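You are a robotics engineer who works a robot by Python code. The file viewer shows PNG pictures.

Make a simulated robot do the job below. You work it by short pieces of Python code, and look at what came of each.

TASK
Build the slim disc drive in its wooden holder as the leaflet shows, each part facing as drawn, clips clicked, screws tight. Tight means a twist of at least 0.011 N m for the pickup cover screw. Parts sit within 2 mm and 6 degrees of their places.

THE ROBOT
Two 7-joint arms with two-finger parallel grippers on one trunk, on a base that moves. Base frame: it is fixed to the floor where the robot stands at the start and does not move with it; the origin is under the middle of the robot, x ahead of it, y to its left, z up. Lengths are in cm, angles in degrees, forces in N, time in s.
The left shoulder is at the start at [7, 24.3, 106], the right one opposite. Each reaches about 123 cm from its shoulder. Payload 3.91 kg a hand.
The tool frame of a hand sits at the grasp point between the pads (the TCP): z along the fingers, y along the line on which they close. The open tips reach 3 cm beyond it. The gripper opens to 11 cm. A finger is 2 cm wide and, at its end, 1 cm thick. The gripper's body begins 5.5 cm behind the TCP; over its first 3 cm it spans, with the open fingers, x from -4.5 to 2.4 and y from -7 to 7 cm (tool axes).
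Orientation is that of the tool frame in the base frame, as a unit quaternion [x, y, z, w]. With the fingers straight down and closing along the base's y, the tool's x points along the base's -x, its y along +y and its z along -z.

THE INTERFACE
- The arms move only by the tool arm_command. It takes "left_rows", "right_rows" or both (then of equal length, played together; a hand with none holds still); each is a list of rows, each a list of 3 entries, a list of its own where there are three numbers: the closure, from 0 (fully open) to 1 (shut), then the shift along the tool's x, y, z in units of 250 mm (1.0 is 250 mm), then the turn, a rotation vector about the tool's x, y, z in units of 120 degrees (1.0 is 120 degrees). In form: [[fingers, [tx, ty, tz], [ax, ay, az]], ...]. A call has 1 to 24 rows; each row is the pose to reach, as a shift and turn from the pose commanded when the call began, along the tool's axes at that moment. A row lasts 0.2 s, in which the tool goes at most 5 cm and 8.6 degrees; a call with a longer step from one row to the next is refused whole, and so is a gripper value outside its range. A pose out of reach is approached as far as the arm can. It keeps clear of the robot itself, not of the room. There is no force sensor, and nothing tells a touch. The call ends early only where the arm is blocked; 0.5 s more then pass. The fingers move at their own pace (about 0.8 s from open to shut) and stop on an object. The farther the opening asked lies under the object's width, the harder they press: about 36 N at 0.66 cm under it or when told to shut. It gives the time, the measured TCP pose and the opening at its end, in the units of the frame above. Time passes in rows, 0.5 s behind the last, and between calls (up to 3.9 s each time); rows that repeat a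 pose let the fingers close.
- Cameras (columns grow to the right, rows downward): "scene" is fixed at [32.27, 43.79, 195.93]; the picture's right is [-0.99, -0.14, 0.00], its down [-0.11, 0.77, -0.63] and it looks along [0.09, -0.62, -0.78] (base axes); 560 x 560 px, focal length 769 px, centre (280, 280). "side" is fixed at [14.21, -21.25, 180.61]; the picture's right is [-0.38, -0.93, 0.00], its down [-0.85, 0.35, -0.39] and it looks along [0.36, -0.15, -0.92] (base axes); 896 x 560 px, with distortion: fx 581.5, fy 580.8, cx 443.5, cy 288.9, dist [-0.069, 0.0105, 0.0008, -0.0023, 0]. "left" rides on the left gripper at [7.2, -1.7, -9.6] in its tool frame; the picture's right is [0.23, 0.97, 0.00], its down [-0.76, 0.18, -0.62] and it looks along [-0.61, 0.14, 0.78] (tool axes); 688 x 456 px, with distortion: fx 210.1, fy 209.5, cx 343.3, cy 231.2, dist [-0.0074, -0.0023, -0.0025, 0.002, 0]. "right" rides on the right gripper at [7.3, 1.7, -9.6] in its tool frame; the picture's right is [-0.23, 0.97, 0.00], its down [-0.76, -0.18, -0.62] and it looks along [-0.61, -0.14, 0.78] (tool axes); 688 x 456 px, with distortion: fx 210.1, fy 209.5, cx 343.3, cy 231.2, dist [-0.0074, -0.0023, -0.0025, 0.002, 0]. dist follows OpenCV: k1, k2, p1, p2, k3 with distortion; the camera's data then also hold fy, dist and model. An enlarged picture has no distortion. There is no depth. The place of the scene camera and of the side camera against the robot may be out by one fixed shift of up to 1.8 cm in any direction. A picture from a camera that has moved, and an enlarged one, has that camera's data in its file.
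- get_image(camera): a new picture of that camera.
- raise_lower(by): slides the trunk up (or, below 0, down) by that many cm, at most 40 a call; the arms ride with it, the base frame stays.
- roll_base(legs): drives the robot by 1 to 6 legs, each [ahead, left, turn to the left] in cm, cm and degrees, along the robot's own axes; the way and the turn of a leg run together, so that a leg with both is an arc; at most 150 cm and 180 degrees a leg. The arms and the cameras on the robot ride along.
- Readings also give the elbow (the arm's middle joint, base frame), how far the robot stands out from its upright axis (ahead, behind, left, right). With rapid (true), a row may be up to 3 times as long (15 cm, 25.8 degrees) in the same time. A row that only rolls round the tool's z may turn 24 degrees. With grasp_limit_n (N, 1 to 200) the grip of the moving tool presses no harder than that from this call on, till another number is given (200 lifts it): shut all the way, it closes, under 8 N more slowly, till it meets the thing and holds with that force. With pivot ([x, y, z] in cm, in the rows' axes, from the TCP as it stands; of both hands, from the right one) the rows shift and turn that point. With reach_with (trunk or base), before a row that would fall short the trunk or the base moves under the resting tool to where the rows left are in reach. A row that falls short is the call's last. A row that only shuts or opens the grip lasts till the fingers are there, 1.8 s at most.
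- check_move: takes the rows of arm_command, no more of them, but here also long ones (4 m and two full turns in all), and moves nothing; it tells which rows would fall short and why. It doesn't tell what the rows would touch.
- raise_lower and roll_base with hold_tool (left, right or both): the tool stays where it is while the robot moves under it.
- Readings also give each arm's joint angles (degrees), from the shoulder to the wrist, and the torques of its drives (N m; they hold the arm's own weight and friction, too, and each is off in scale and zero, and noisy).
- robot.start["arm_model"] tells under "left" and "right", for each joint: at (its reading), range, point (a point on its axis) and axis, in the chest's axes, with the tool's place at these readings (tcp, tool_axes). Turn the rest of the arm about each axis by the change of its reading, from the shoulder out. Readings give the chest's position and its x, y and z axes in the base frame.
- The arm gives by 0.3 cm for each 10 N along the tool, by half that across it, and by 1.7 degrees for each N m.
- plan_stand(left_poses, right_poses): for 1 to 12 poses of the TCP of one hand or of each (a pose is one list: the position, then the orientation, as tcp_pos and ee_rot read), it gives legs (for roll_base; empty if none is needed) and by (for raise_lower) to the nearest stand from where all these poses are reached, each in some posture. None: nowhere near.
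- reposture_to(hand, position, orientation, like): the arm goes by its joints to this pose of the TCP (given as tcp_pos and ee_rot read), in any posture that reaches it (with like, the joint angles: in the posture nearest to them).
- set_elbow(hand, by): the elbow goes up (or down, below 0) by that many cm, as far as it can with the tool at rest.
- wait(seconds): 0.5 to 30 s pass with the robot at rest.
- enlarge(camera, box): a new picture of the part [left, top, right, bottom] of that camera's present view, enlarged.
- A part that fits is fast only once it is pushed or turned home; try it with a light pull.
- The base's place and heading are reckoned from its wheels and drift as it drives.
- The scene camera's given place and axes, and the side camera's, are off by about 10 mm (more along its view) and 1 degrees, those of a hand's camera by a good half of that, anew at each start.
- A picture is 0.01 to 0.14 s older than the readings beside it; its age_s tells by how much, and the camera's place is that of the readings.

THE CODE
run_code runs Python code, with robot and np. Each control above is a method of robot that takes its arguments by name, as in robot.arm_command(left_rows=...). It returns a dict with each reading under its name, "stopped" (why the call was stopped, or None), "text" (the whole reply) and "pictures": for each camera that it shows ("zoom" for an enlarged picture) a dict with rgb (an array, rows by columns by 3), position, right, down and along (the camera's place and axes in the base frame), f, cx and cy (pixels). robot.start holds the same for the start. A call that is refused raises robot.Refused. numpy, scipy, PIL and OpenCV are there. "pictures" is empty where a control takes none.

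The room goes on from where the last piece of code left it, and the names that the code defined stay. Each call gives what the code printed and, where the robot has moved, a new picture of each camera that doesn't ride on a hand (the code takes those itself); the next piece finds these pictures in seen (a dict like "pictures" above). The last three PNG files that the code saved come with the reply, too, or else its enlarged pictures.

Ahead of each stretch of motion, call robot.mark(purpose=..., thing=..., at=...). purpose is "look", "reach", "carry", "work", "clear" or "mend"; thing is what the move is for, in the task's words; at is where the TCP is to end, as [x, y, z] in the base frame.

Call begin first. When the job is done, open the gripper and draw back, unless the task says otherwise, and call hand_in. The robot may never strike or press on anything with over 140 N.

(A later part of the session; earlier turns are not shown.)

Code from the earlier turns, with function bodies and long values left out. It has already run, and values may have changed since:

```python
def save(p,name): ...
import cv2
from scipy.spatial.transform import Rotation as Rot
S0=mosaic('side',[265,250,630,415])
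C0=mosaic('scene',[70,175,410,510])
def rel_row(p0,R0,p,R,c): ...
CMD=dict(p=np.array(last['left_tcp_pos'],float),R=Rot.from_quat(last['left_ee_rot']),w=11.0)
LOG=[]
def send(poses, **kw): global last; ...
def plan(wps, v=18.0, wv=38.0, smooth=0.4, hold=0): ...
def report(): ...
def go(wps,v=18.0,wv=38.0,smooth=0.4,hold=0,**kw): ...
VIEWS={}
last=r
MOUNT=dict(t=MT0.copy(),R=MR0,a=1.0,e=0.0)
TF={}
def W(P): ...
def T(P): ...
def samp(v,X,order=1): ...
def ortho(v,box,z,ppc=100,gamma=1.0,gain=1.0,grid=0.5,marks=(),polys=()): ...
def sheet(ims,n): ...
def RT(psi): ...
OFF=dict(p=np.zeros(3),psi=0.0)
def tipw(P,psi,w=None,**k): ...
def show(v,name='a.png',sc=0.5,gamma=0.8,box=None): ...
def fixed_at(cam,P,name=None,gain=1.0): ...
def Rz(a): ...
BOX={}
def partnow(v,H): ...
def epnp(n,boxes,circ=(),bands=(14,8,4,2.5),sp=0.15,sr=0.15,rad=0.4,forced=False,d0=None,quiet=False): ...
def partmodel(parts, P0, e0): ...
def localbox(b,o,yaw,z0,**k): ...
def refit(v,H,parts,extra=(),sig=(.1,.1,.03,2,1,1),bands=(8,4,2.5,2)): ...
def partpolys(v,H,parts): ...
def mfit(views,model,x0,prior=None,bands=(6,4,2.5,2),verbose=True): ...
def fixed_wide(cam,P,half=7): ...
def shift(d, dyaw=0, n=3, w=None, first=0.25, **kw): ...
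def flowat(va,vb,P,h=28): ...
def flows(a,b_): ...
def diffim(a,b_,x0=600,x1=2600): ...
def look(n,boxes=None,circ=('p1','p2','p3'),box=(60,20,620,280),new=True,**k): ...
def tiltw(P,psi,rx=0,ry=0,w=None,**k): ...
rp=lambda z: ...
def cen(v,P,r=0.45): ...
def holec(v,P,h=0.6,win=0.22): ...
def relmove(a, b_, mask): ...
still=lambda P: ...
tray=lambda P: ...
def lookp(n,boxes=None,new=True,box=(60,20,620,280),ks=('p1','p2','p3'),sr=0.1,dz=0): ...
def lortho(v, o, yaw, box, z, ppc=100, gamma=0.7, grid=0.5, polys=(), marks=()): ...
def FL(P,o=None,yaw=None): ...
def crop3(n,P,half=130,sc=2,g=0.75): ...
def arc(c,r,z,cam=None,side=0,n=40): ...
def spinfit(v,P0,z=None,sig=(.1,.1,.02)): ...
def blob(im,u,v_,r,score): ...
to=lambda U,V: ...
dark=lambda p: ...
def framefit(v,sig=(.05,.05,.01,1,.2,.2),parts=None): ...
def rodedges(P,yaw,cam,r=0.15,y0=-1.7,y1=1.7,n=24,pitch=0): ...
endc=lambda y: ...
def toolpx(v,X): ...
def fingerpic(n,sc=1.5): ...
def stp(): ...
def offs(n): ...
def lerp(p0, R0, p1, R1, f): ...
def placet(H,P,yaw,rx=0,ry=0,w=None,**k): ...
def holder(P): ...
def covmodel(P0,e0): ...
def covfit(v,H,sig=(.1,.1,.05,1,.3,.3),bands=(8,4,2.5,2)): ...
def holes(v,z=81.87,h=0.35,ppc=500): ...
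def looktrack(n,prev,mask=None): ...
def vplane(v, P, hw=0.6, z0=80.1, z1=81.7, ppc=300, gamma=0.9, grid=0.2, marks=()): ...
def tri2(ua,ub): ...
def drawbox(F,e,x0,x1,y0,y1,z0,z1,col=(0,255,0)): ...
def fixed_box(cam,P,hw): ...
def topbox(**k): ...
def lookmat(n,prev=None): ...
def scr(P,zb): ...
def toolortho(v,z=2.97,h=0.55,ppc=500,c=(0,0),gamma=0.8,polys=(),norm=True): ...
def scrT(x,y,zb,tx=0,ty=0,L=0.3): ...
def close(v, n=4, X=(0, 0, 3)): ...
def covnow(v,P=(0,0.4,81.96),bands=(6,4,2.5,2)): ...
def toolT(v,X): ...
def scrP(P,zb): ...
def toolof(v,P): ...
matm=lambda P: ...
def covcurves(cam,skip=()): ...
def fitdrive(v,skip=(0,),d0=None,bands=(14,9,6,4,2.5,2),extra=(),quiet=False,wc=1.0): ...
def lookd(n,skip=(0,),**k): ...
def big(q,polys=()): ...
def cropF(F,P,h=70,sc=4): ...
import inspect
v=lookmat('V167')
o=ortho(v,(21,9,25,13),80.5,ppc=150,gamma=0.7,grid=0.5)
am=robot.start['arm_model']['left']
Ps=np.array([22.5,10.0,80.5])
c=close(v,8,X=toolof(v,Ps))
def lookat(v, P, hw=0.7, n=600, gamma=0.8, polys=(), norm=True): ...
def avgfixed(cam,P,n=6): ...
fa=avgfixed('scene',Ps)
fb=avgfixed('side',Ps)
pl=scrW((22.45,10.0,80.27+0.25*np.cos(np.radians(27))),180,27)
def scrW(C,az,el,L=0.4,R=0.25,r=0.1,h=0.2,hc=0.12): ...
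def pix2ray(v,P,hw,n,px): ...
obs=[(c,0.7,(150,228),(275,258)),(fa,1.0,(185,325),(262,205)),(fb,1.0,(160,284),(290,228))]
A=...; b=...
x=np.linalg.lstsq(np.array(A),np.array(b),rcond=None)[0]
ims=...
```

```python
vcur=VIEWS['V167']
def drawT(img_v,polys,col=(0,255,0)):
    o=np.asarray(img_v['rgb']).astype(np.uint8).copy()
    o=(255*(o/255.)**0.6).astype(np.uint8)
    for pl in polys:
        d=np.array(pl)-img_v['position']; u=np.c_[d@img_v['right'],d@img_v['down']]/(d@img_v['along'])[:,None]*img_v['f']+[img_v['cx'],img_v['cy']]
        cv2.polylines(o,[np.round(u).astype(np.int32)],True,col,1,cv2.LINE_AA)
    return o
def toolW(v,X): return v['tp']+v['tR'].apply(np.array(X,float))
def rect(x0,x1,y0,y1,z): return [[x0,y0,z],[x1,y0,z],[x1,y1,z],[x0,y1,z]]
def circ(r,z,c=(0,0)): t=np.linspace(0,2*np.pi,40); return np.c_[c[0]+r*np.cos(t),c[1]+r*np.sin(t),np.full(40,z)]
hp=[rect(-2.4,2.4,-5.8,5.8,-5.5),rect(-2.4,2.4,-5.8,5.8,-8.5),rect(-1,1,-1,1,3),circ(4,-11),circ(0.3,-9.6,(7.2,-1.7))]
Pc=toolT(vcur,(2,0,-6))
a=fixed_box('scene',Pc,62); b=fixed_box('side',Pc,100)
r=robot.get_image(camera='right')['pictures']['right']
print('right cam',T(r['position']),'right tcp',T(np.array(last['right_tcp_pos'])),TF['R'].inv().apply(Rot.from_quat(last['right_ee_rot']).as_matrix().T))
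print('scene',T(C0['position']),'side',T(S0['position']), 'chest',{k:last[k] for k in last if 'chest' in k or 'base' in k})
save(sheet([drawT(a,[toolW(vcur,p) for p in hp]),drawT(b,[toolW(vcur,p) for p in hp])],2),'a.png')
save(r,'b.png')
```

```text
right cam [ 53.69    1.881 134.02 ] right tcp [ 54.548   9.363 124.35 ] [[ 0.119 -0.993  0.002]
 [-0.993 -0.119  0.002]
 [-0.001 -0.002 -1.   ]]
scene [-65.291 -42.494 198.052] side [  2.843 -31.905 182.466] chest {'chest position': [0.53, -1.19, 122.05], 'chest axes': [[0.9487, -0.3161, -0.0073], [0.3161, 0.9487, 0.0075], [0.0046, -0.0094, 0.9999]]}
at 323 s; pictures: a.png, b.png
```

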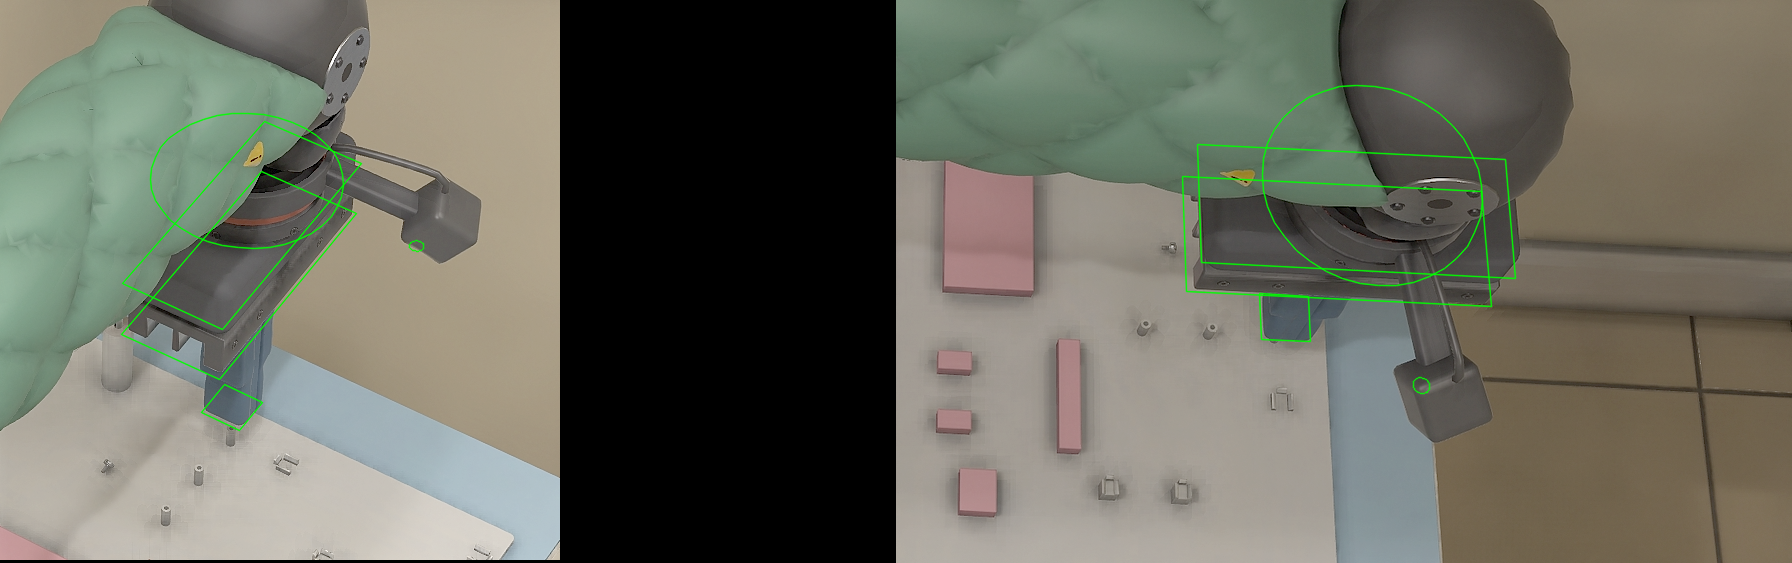

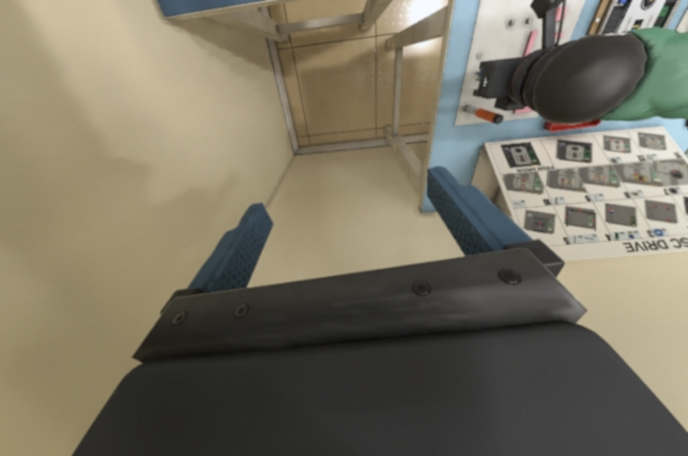

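```python
def padview(v,y,x0=-1.4,x1=1.4,z0=1.2,z1=3.5,ppc=220,gamma=0.7):
    xs=np.arange(x0,x1,1/ppc); zs=np.arange(z0,z1,1/ppc); X,Z=np.meshgrid(xs,zs)
    G=np.stack([X,np.full_like(X,y),Z],-1).reshape(-1,3)
    o=samp(v,(v['tp']+v['tR'].apply(G)).reshape(*X.shape,3)).astype(float)
    o=np.clip(255*(o/255.)**gamma,0,255).astype(np.uint8).copy()
    for t in np.arange(-3,4,0.2):
        q=int(round((t-x0)*ppc)); r=int(round((t-z0)*ppc))
        cv2.line(o,(q,0),(q,7),(255,255,0),1); cv2.putText(o,'%.1f'%t,(q-10,19),0,0.35,(255,255,0),1)
        cv2.line(o,(0,r),(7,r),(255,255,0),1); cv2.putText(o,'%.1f'%t,(9,r+4),0,0.35,(255,255,0),1)
    cv2.putText(o,v['name']+' w%.2f'%v['w'],(40,o.shape[0]-6),0,0.45,(0,255,255),1)
    return o
ws=[(n,vv['w']) for n,vv in VIEWS.items() if 'w' in vv and 'tp' in vv and vv['w']>3.5]
print(ws[-25:])
sel=[n for n,w in ws if w>5][-4:]
save(sheet([padview(VIEWS[n],VIEWS[n]['w']/2) for n in sel],2),'a.png')
z=robot.enlarge(camera='right',box=[400,150,515,226])['pictures']['zoom']; save((255*(z['rgb']/255.)**0.6).astype(np.uint8),'b.png')
f=fixed_at('scene',toolT(vcur,(0,0,2.5))); 
save(padview(dict(f,tp=vcur['tp'],tR=vcur['tR'],w=0),1.0,ppc=200),'c.png')
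```

```text
[('V1', 8.0), ('V2', 4.49), ('V86', 4.54), ('V87', 3.97), ('V88', 3.97), ('V89', 3.97), ('V90', 4.43), ('V114', 5.48), ('V115', 4.7), ('V116', 4.7), ('V117', 4.7), ('V118', 4.7), ('V119', 4.7), ('V120', 5.1), ('V121', 4.72), ('V122', 4.72), ('V123', 4.72), ('V132', 4.01), ('V138', 7.22), ('V139', 6.1), ('V140', 6.1), ('V141', 6.1), ('V142', 6.1), ('V143', 6.1)]
at 323 s; pictures: a.png, b.png, c.png
```

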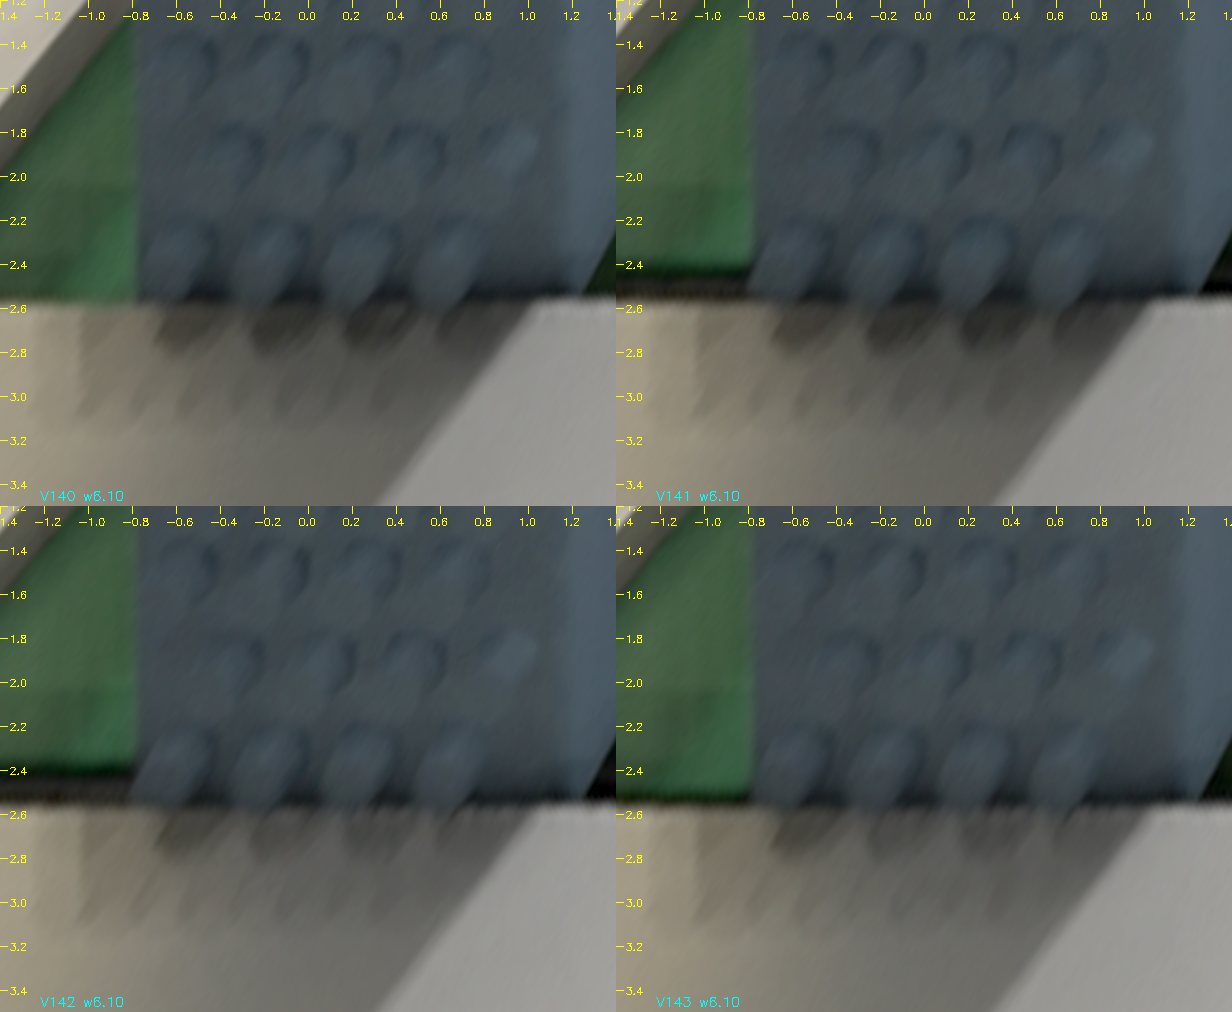

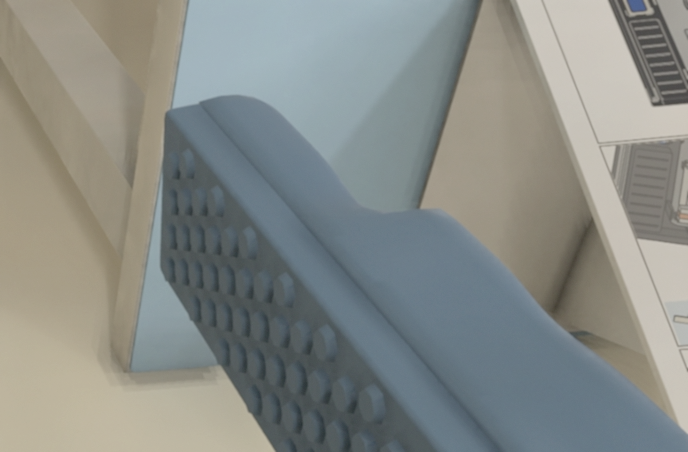

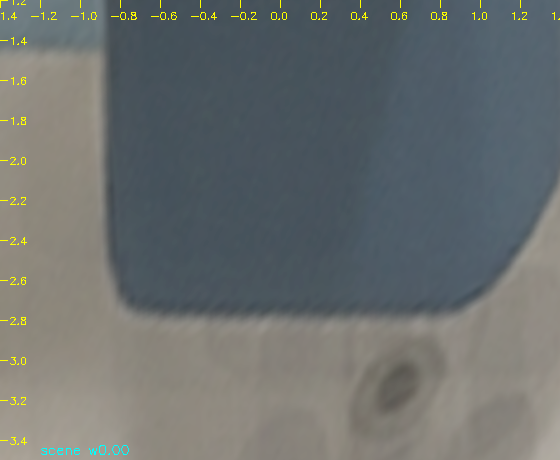

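```python
sel=['V138','V132','V114','V86']
save(sheet([padview(VIEWS[n],VIEWS[n]['w']/2+0.05,x0=-1.4,x1=1.6) for n in sel],2),'a.png')
print(MOUNT['t'], MOUNT['R'].as_matrix())
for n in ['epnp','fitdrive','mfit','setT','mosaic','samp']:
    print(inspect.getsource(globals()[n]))
print(BOX.keys()); print({k:np.round(v_,3) if not isinstance(v_,dict) else v_ for k,v_ in BOX.items()})
```

```text
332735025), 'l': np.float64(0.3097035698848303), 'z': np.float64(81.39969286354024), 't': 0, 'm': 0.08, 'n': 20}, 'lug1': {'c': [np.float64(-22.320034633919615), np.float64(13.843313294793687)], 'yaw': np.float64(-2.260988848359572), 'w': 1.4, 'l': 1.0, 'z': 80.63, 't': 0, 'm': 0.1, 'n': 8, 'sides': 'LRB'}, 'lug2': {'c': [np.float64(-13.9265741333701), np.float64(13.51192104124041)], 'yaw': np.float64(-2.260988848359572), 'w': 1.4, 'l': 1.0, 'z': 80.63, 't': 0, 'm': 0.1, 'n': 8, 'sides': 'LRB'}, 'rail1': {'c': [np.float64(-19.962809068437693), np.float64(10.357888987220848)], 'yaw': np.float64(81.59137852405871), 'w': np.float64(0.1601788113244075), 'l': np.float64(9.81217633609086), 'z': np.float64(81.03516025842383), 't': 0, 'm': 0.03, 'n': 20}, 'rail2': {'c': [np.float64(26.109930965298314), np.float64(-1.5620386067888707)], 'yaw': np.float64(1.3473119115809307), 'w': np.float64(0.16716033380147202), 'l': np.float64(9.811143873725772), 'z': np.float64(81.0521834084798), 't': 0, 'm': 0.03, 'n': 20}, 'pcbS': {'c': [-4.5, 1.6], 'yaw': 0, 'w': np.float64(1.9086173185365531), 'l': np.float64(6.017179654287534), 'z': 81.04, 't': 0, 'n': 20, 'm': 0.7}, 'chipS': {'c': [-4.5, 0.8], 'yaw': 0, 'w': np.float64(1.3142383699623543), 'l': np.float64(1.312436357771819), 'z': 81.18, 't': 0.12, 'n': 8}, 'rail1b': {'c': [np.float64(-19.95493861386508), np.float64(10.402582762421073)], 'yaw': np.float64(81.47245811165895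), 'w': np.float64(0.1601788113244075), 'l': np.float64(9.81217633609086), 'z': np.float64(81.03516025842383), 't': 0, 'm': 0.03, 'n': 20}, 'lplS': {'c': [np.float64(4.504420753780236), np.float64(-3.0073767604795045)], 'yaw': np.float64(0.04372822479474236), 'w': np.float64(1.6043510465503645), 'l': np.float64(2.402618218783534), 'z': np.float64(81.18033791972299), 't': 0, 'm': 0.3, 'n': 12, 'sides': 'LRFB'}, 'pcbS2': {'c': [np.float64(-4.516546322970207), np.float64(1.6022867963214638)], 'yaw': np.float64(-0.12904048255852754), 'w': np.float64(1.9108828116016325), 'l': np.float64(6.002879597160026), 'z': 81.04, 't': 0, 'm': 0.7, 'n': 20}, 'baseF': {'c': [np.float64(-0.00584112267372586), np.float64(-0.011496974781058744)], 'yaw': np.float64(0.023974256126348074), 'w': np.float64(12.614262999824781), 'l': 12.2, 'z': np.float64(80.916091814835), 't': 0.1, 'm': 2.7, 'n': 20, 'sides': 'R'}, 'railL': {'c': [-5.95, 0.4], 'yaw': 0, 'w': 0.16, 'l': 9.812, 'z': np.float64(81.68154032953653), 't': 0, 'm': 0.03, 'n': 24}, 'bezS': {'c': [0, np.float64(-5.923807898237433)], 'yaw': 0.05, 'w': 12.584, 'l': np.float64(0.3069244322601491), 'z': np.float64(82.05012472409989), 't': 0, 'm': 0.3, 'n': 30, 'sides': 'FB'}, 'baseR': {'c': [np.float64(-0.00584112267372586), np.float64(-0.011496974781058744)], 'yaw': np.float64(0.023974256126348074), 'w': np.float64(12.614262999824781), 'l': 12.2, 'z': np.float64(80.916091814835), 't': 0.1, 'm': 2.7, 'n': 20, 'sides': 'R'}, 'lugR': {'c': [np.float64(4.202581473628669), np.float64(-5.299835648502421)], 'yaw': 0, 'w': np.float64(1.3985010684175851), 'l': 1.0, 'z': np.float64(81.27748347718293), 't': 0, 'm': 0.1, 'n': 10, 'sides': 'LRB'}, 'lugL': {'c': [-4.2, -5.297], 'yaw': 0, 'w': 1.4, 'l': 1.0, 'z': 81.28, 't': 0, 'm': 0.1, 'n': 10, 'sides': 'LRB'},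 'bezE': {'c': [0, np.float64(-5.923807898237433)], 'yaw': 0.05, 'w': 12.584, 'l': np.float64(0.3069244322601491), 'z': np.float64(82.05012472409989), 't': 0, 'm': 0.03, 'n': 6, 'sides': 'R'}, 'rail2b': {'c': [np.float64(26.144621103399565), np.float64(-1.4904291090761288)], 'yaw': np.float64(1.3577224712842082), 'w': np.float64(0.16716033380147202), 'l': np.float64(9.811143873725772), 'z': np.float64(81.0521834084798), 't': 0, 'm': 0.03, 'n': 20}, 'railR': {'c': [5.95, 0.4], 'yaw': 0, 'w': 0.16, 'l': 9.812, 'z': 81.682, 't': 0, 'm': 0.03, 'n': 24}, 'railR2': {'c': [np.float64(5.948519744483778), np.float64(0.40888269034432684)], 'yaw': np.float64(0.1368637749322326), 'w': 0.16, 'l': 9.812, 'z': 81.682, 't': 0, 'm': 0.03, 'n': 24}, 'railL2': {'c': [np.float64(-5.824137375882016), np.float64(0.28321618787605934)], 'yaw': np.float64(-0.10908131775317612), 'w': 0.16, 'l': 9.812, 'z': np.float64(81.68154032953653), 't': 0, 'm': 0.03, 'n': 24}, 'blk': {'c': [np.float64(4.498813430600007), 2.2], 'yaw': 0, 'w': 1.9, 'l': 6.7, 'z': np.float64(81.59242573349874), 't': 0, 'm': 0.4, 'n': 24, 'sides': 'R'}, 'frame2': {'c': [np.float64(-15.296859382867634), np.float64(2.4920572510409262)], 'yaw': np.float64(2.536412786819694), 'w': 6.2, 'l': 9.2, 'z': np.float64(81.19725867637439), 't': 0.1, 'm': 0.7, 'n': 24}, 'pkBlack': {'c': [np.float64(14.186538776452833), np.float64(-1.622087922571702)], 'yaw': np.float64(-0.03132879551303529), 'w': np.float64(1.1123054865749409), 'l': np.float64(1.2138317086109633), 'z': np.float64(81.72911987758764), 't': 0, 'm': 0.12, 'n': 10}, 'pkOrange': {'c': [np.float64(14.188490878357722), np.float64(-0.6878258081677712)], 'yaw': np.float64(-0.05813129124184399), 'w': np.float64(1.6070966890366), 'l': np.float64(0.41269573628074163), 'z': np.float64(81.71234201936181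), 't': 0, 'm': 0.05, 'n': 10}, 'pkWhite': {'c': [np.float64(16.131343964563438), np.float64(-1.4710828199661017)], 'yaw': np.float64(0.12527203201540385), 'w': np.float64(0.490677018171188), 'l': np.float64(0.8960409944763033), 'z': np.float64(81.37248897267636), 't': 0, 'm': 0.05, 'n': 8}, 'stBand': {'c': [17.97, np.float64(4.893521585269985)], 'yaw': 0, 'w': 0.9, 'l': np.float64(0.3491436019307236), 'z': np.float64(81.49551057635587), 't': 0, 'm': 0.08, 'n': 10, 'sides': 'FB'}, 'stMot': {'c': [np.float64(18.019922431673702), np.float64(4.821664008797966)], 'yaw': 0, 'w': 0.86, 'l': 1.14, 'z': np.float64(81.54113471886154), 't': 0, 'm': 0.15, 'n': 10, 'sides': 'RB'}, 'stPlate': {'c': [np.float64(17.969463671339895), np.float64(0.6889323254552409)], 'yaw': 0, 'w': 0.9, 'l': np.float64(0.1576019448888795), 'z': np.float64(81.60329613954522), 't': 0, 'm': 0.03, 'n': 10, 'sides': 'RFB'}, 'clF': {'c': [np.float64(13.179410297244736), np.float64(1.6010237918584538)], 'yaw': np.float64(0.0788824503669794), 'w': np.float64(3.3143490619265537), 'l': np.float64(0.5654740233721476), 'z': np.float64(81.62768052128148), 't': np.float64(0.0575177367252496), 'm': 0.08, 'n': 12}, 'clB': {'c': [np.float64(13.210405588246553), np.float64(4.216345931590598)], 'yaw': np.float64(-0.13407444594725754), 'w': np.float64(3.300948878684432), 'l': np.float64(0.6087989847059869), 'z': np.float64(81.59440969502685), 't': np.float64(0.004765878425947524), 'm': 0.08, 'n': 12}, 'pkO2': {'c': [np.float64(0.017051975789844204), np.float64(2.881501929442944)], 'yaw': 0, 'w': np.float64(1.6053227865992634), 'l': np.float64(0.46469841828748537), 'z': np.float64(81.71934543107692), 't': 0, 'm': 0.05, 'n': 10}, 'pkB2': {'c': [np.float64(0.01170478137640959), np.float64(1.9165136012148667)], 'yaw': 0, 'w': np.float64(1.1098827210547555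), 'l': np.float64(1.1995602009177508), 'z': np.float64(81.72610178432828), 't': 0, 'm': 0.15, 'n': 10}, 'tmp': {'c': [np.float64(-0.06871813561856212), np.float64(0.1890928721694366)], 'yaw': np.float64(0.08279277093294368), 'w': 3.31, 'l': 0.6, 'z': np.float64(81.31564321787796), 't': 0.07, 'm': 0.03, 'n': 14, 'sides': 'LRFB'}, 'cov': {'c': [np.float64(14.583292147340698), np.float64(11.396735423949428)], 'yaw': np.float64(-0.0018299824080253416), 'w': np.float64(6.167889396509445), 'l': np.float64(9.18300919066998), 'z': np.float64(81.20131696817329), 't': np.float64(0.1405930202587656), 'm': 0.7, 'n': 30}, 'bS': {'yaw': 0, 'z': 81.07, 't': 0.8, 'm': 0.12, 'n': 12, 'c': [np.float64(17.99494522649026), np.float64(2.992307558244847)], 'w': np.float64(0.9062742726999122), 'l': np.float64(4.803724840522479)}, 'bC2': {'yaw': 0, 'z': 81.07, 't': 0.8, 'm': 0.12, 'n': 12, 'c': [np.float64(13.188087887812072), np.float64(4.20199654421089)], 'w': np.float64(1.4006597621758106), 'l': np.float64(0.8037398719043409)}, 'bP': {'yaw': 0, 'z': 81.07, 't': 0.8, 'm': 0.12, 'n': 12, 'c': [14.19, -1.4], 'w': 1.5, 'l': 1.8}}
at 323 s; pictures: a.png
```

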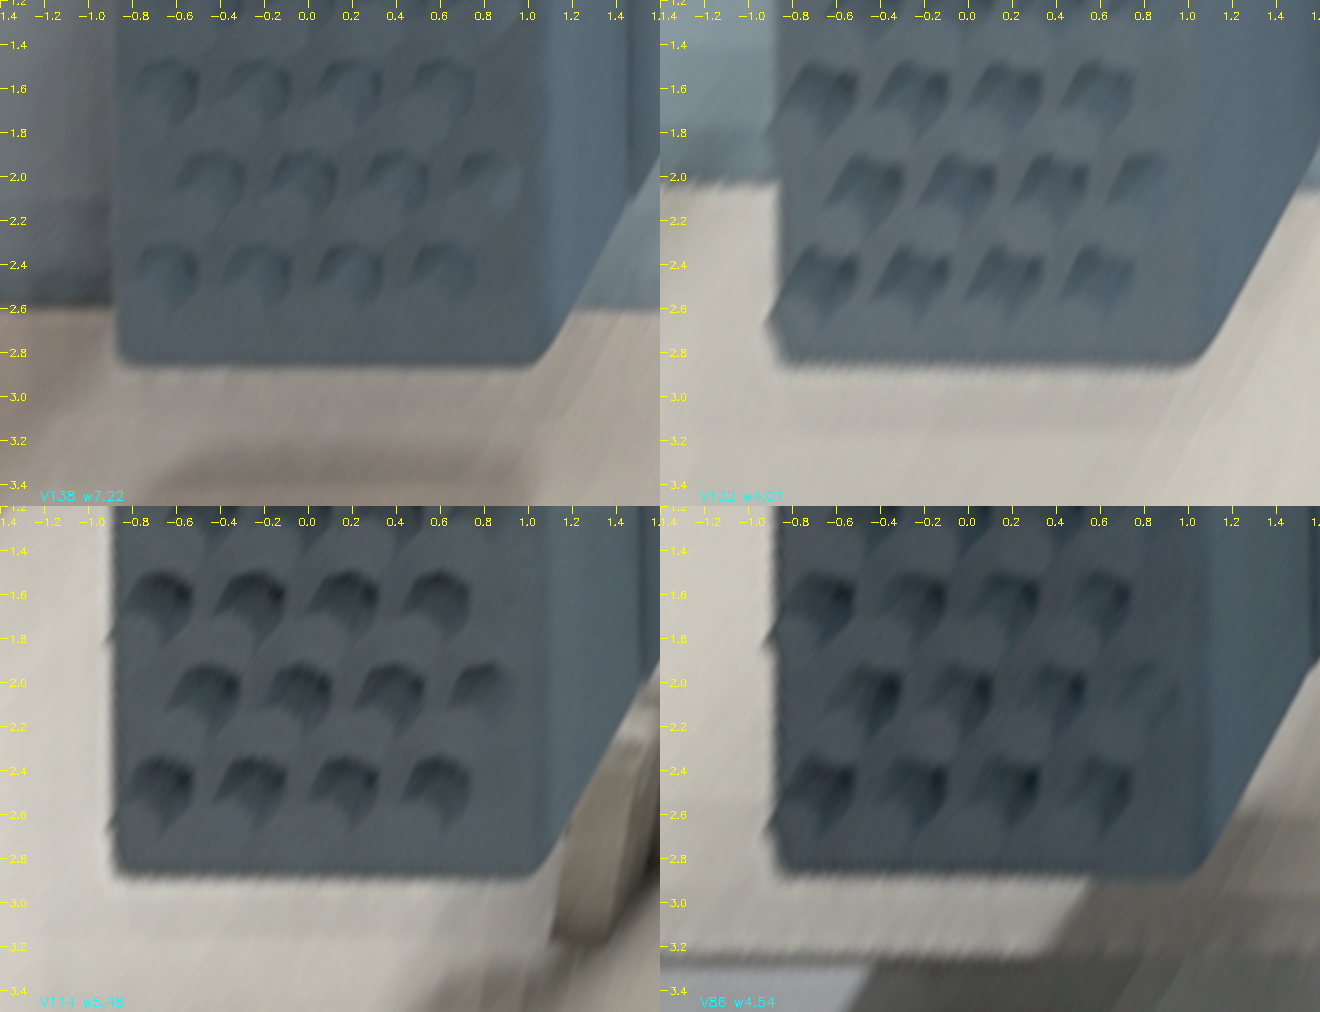

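```python
b=fixed_box('side',(22,-2,80.27),130)
save(ortho(b,(10,-13,35,9),80.27,ppc=40,gamma=0.8,grid=1),'a.png')
def handpts():
    P=[]
    def box(x0,x1,y0,y1,z0,z1,R=None,c=(0,0,0)):
        g=np.stack(np.meshgrid(*[np.linspace(a,b,max(2,int(abs(b-a)/0.3)+1)) for a,b in ((x0,x1),(y0,y1),(z0,z1))]),-1).reshape(-1,3)
        P.append((g if R is None else R.apply(g))+c)
    box(-2.4,2.4,-5.9,5.9,-9.3,-5.5); box(-4.5,-2.4,-3,3,-9.3,-5.5); box(-1,1,-2.6,2.6,-5.5,0); box(-1,1,-1.7,1.7,0,3)
    for z in np.arange(-9.3,-16,-0.5): P.append(circ(3.4,z))
    Rb=Rot.from_euler('z',-13.3,degrees=True); box(3,7.4,-0.75,0.75,-12,-10,Rb)
    box(-1.4,1.4,-1.4,1.4,-2.8,0,MOUNT['R'],MOUNT['t'])
    return np.vstack(P)
HP=handpts()
def clear_driver(p,R):
    Q=T(p+R.apply(HP)); z=Q[:,2]; c=np.array([27.18,12.5])+np.clip((z-80.27)/13,0,1)[:,None]*[0.17,-0.1]
    d=np.linalg.norm(Q[:,:2]-c,axis=1)-0.8; dz=np.maximum(z-93.35,0); return np.min(np.where(dz>0,np.hypot(np.maximum(d,0),dz),d))
OFF.update(p=np.array([-0.15,-0.12,0.02]),psi=0.0)
wps=[tipw((22.6,5.6,83.0),22,1.3),tipw((21.2,8.0,82.6),68,1.3),tipw((22.2,10.07,81.0),79,1.3,v=10)]
rows=plan(wps)
print(len(rows),[round(clear_driver(p,R),2) for p,R,w in rows]); print(clear_driver(*[tipw((22.25,10.07,80.27),79)[k] for k in 'pR']))
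print([np.round(T(p+R.apply([0,0,3])),1).tolist() for p,R,w in rows])
```

```text
13 [np.float64(0.9), np.float64(0.77), np.float64(1.16), np.float64(1.37), np.float64(0.79), np.float64(0.85), np.float64(0.93), np.float64(0.79), np.float64(0.43), np.float64(0.31), np.float64(0.99), np.float64(1.22), np.float64(0.78)]
0.4684814437742253
[[26.5, 6.2, 82.9], [25.5, 6.1, 82.9], [24.2, 5.9, 82.9], [23.1, 5.9, 83.0], [22.5, 6.1, 82.9], [22.3, 6.4, 82.9], [22.1, 6.8, 82.8], [21.9, 7.2, 82.7], [21.7, 7.6, 82.7], [21.5, 8.0, 82.5], [21.8, 8.9, 82.0], [22.2, 9.8, 81.3], [22.3, 10.2, 81.0]]
at 323 s; pictures: a.png
```

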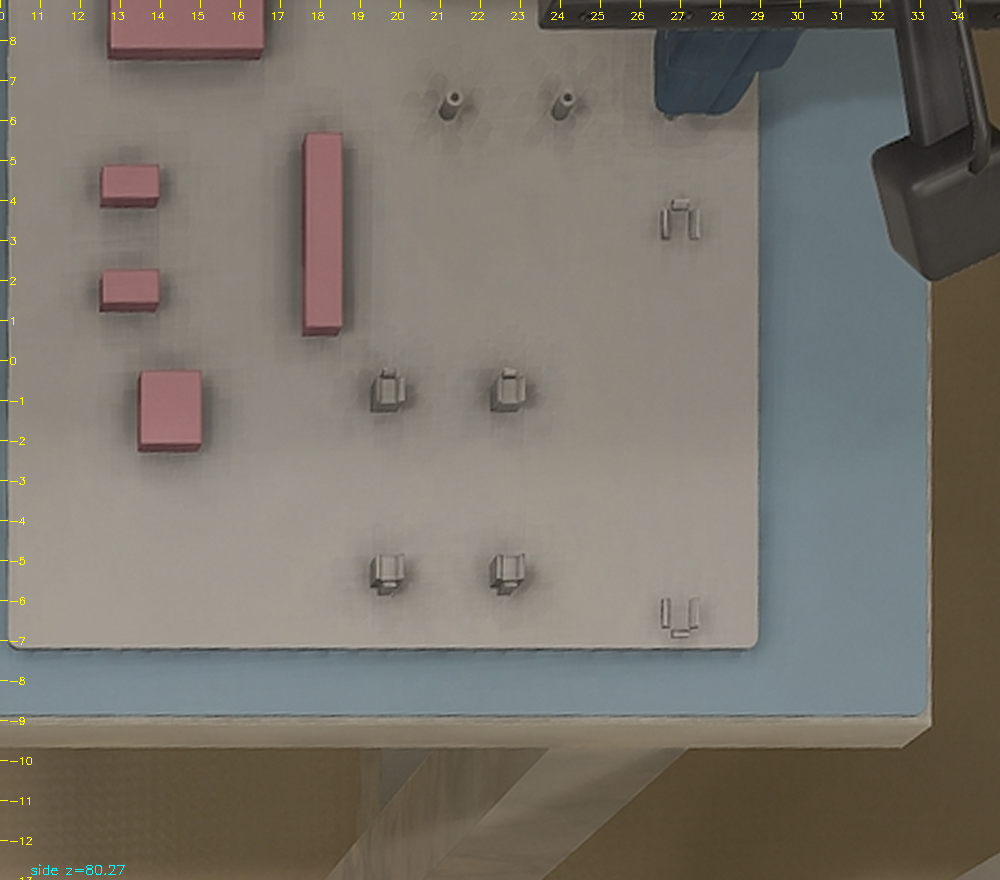

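```python
wps=[tipw((22.0,5.2,83.0),24,1.3),tipw((20.7,7.6,82.6),70,1.3),tipw((22.15,10.07,81.0),77,1.3,v=10)]
rows=plan(wps)
print(len(rows),[float(round(clear_driver(p,R),2)) for p,R,w in rows]); print(clear_driver(*[tipw((22.2,10.07,80.27),77)[k] for k in 'pR']))
def cornw(P,psi,rx,X=(1,0,3),w=None,**k):
    # pose that puts the tool point X at P, the hand pitched by rx about its closing line
    R=Rz(-OFF['psi'])*RT(psi); yax=R.apply([0,1,0]); R=Rot.from_rotvec(-np.radians(rx)*yax)*R
    d=dict(p=W(np.array(P,float)-OFF['p'])-R.apply(np.array(X,float)),R=R,**k)
    if w is not None: d['w']=w
    return d
for psi in (0,-15):
    seq=[wps[-1],tipw((25,1.5,80.3),psi)]+[cornw((25,1.5,80.3),psi,a) for a in (20,40,52,63)]
    print(psi,[np.round(TF['R'].inv().apply(s['R'].apply([0,0,1])),2) for s in seq[-1:]])
    for s in seq[2:]:
        Q=T(s['p']+s['R'].apply(HP)); low=Q[(Q[:,2]<80.6)&(np.linalg.norm(Q[:,:2]-[25,1.5],axis=1)>4)]
        print('  cam',np.round(T(s['p']+s['R'].apply(MOUNT['t'])),2),'low parts Y max',low[:,1].max() if len(low) else None)
    r=robot.check_move(left_rows=[rel_row(CMD['p'],CMD['R'],s['p'],s['R'],0.9) for s in seq]); print(r['text'])
```

```text
13 [0.92, 0.85, 1.54, 1.64, 1.45, 1.6, 1.62, 1.39, 0.95, 0.97, 1.29, 1.23, 0.9]
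0.6394289876692147
0 [array([ 0.  ,  0.89, -0.45])]
  cam [27.01 -8.98 89.71] low parts Y max None
  cam [ 27.01 -11.56  85.52] low parts Y max None
  cam [ 27.01 -12.36  82.66] low parts Y max None
  cam [ 27.01 -12.56  79.95] low parts Y max -12.141835242804309
every row is in reach
-15 [array([ 0.23,  0.86, -0.45])]
  cam [24.2  -9.1  89.71] low parts Y max None
  cam [ 23.53 -11.6   85.52] low parts Y max None
  cam [ 23.33 -12.37  82.66] low parts Y max None
  cam [ 23.28 -12.56  79.95] low parts Y max -12.115707813854625
every row is in reach
at 323 s; pictures: scene, side
```

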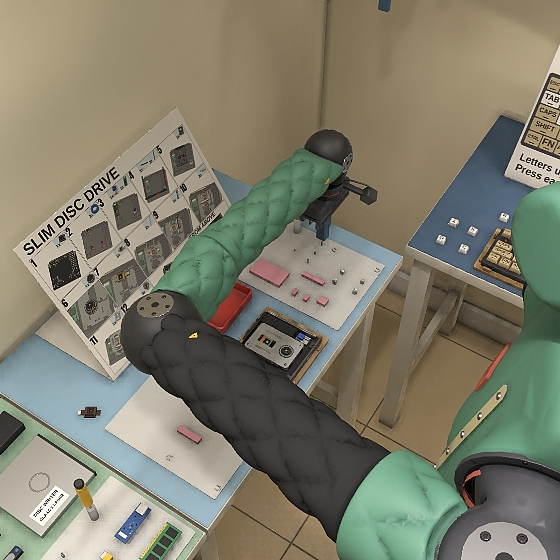

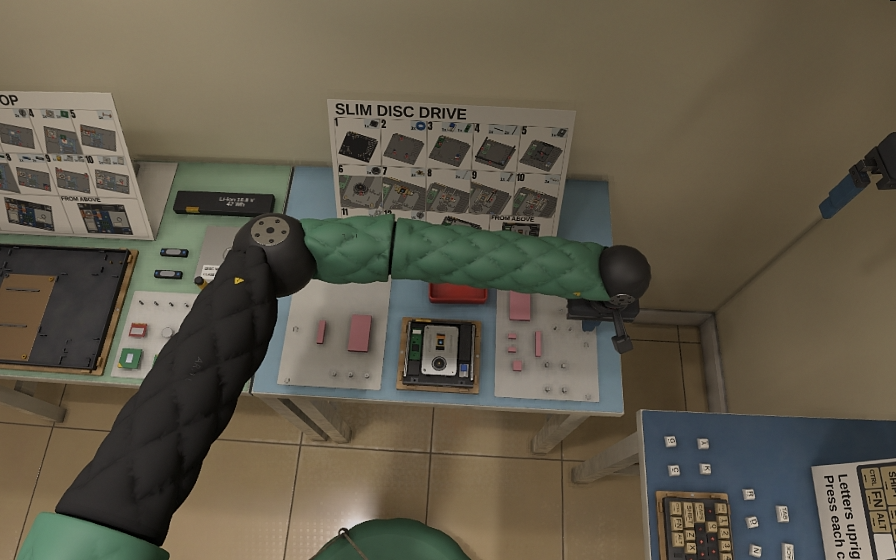

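```python
robot.mark(purpose='mend',thing='third cover screw, lying on the mat',at=list(map(float,wps[-1]['p'])))
go(wps)
v=lookmat('V168'); c=close(v,6,X=toolof(v,Ps))
C=np.array([22.46,10.0,80.27+0.25*np.cos(np.radians(23))])
print('screw in tool',toolof(v,C))
save(sheet([lookat(c,Ps,hw=0.9,n=600),lookat(c,Ps,hw=0.9,n=600,polys=scrW(C,172,23,0.36))],2),'a.png'); show(v,'b.png',sc=0.35)
```

```text
t 326.5 tcp [ 43.33 -56.45  83.98] yaw 51.95 w 1.3 | meas-cmd [-0.005  0.012  0.   ] rot [-0.05   0.103  0.225] | elbow [57.85, -7.89, 106.74] q [73.4, -10.3, -93.0, 81.9, -106.4, 87.4, -16.7] tq [55.98, -7.29, 29.11, 9.98, -0.27, 0.32, -0.57]
V168 {'matR': [0.2, 0.5], 'bS': [0.2, 0.5, 0.4, 1.1], 'bP': [0.2, 0.3]} sd 0.013
  tip [22.167 10.064 80.923] psi 77.18 axis [ 0.204 -0.4  ] tip-cmdtip [-0.133 -0.126 -0.057] true-read [-0.135 -0.095 -0.057] [ 0.036  0.346 -0.045]
screw in tool [ 0.297 -0.005  3.424]
at 327 s; pictures: scene, side, a.png, b.png
```

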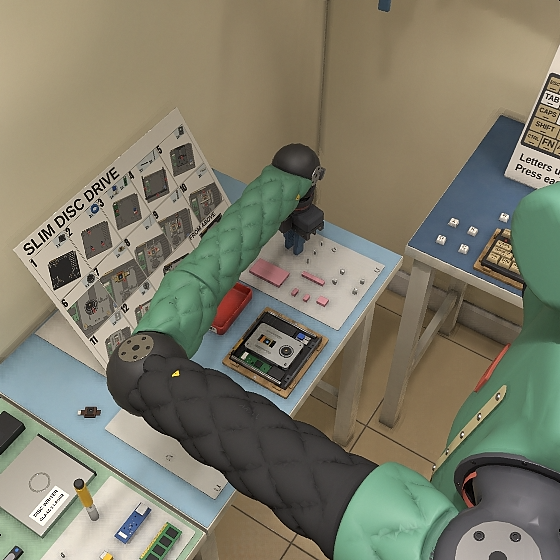

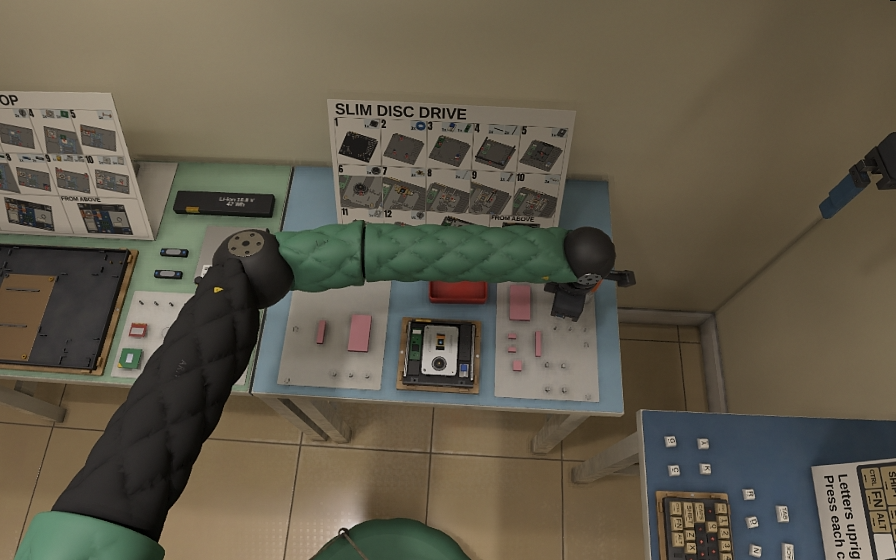

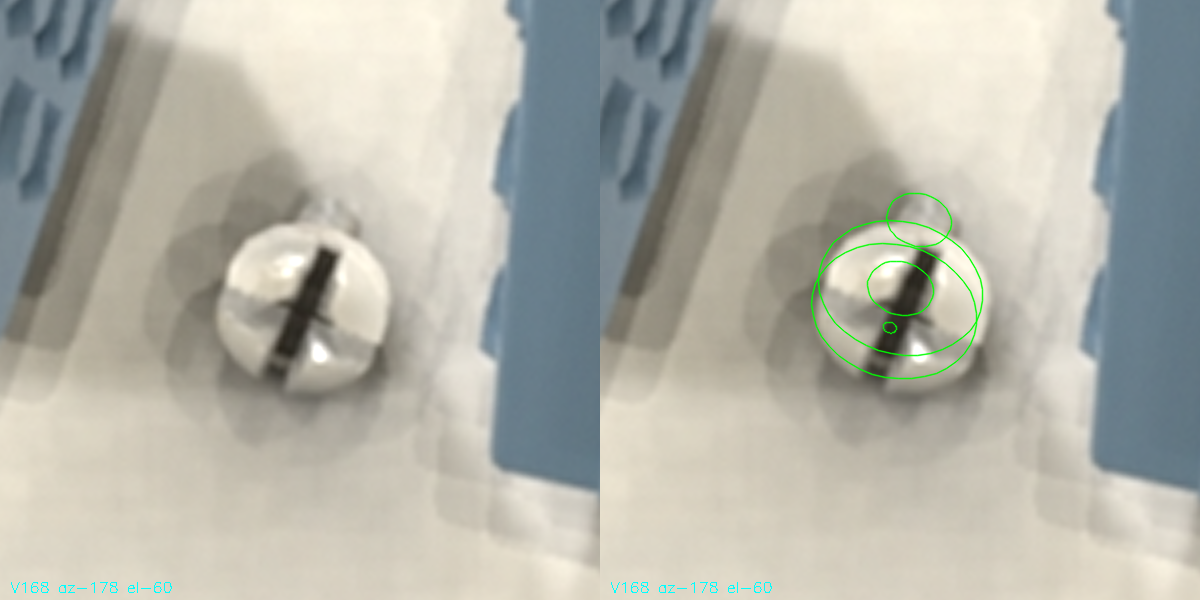

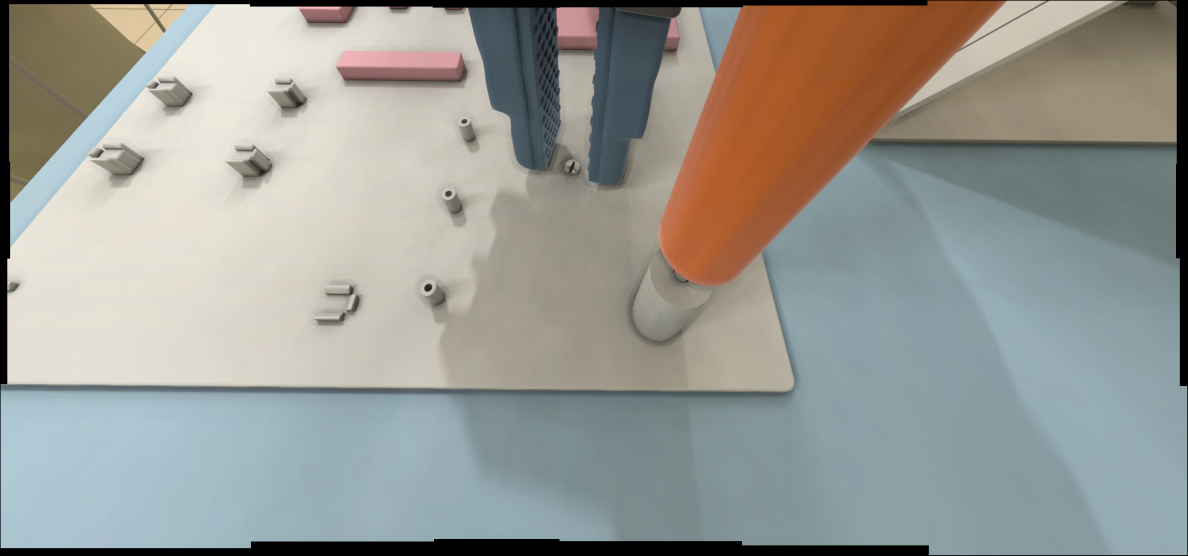

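```python
OFF.update(p=np.array([-0.14,-0.125,-0.02]),psi=0.18)
d=tipw((22.17,10.09,80.29),78.5); up=tipw((21.7,9.6,81.6),77)
robot.mark(purpose='mend',thing='third cover screw, lying on the mat',at=list(map(float,d['p'])))
print(clear_driver(d['p'],d['R']),clear_driver(up['p'],up['R']))
pm=(CMD['p']+d['p'])/2
send([(pm,d['R'],1.3),(d['p'],d['R'],1.0),(d['p'],d['R'],1.0),(d['p'],d['R'],0.62),(d['p'],d['R'],0.25),(d['p'],d['R'],0.25),(d['p'],d['R'],0.25),(d['p']+[0,0,0.5],d['R'],0.25),(up['p'],up['R'],0.25)]); report()
v=lookmat('V169'); c=close(v,6)
save(toolortho(c,z=2.75,h=0.8,c=(0.3,0),ppc=450),'a.png')
```

```text
0.4955270708773363 1.5111699869801252
t 329.6 tcp [ 43.22 -55.67  84.75] yaw 51.95 w 0.46 | meas-cmd [0.109 0.177 0.13 ] rot [0.    0.    0.405] | elbow [58.53, -7.28, 107.03] q [73.9, -9.7, -92.8, 83.5, -106.2, 87.7, -15.9] tq [54.56, -7.75, 28.83, 10.04, -0.32, 0.39, -0.32]
V169 {'matR': [0.1, 0.5], 'bS': [0.2, 0.5, 0.7, 1.0], 'bC2': [0.7, 0.5, 1.1], 'bP': [0.6, 0.7, 0.4]} sd 0.01
  tip [21.644  9.648 81.71 ] psi 77.13 axis [ 0.138 -0.253] tip-cmdtip [-0.196 -0.077  0.09 ] true-read [ 0.004 -0.086 -0.04 ] [-0.017  0.288 -0.092]
at 330 s; pictures: scene, side, a.png
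```

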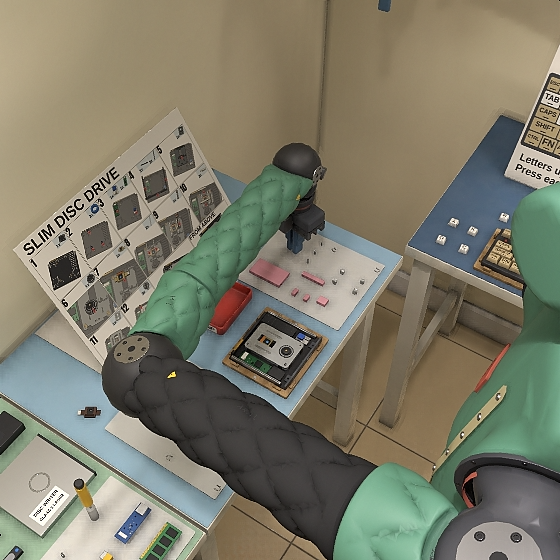

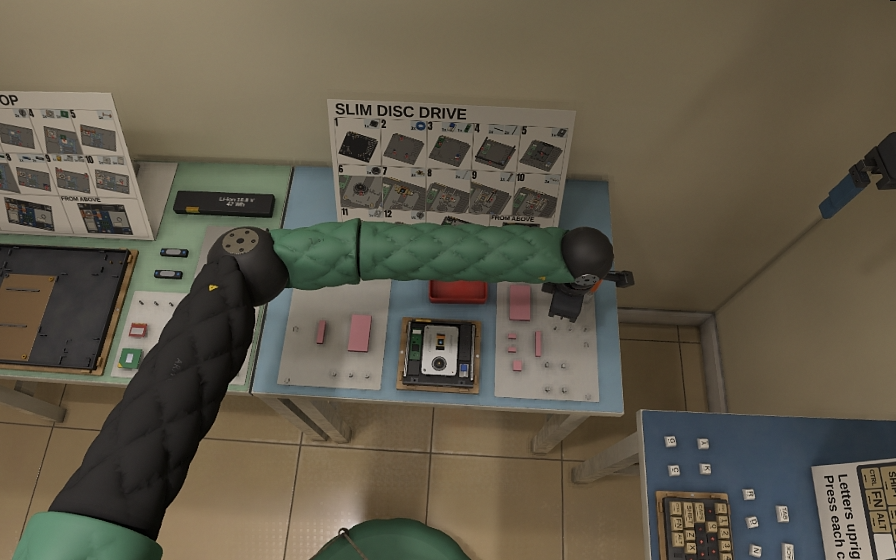

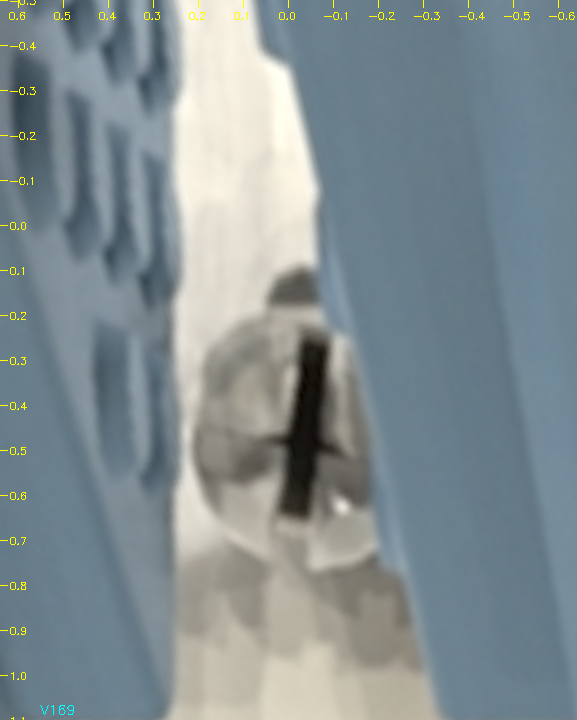

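```python
OFF.update(p=np.array([-0.11,-0.06,0.0]),psi=0.1)
wps=[tipw((20.7,7.6,82.6),69),tipw((22.3,4.4,82.4),30),tipw((25.0,1.9,80.9),0),tipw((25.0,1.9,80.25),0,v=2.5)]
rows=plan(wps)
print(len(rows),[float(round(clear_driver(p,R),2)) for p,R,w in rows])
pe,Re=rows[-1][:2]
rows+=[(pe,Re,0.25),(pe,Re,0.7),(pe,Re,1.4),(pe+[0,0,0.15],Re,1.4)]
robot.mark(purpose='mend',thing='third cover screw, laid down for a new grip',at=list(map(float,pe)))
send(rows); report()
v=lookmat('V170'); Ps=np.array([25.0,1.45,80.5]); c=close(v,6,X=toolof(v,Ps))
C=np.array([25.0,1.5,80.27+0.25*np.cos(np.radians(23))])
save(sheet([lookat(c,Ps,hw=0.9,n=600),lookat(c,Ps,hw=0.9,n=600,polys=scrW(C,90,23,0.36))],2),'a.png'); show(v,'b.png',sc=0.35)
```

```text
14 [1.49, 1.08, 1.01, 1.53, 1.9, 1.97, 2.01, 2.71, 3.64, 3.82, 4.5, 5.05, 5.15, 5.15]
t 333.5 tcp [ 34.71 -55.39  83.41] yaw -25.29 w 1.45 | meas-cmd [0.017 0.099 0.01 ] rot [0.249 0.061 0.08 ] | elbow [57.12, -10.13, 109.71] q [77.1, -13.5, -99.3, 87.6, -102.7, 83.2, -83.9] tq [50.52, -7.74, 29.93, 8.61, -0.19, 0.19, -0.5]
V170 {'matR': [0.5, 1.0, 0.7], 'bS': [0.2, 0.2, 0.3, 0.5], 'bC2': [0.5, 0.5, 0.3, 0.3], 'bP': [0.7, 0.7, 1.0, 0.3]} sd 0.008
  tip [25.047  1.971 80.42 ] psi -0.07 axis [-0.284 -0.195] tip-cmdtip [-0.063  0.011  0.02 ] true-read [0.048 0.049 0.01 ] [ 0.091 -0.006 -0.049]
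at 334 s; pictures: scene, side, a.png, b.png
```

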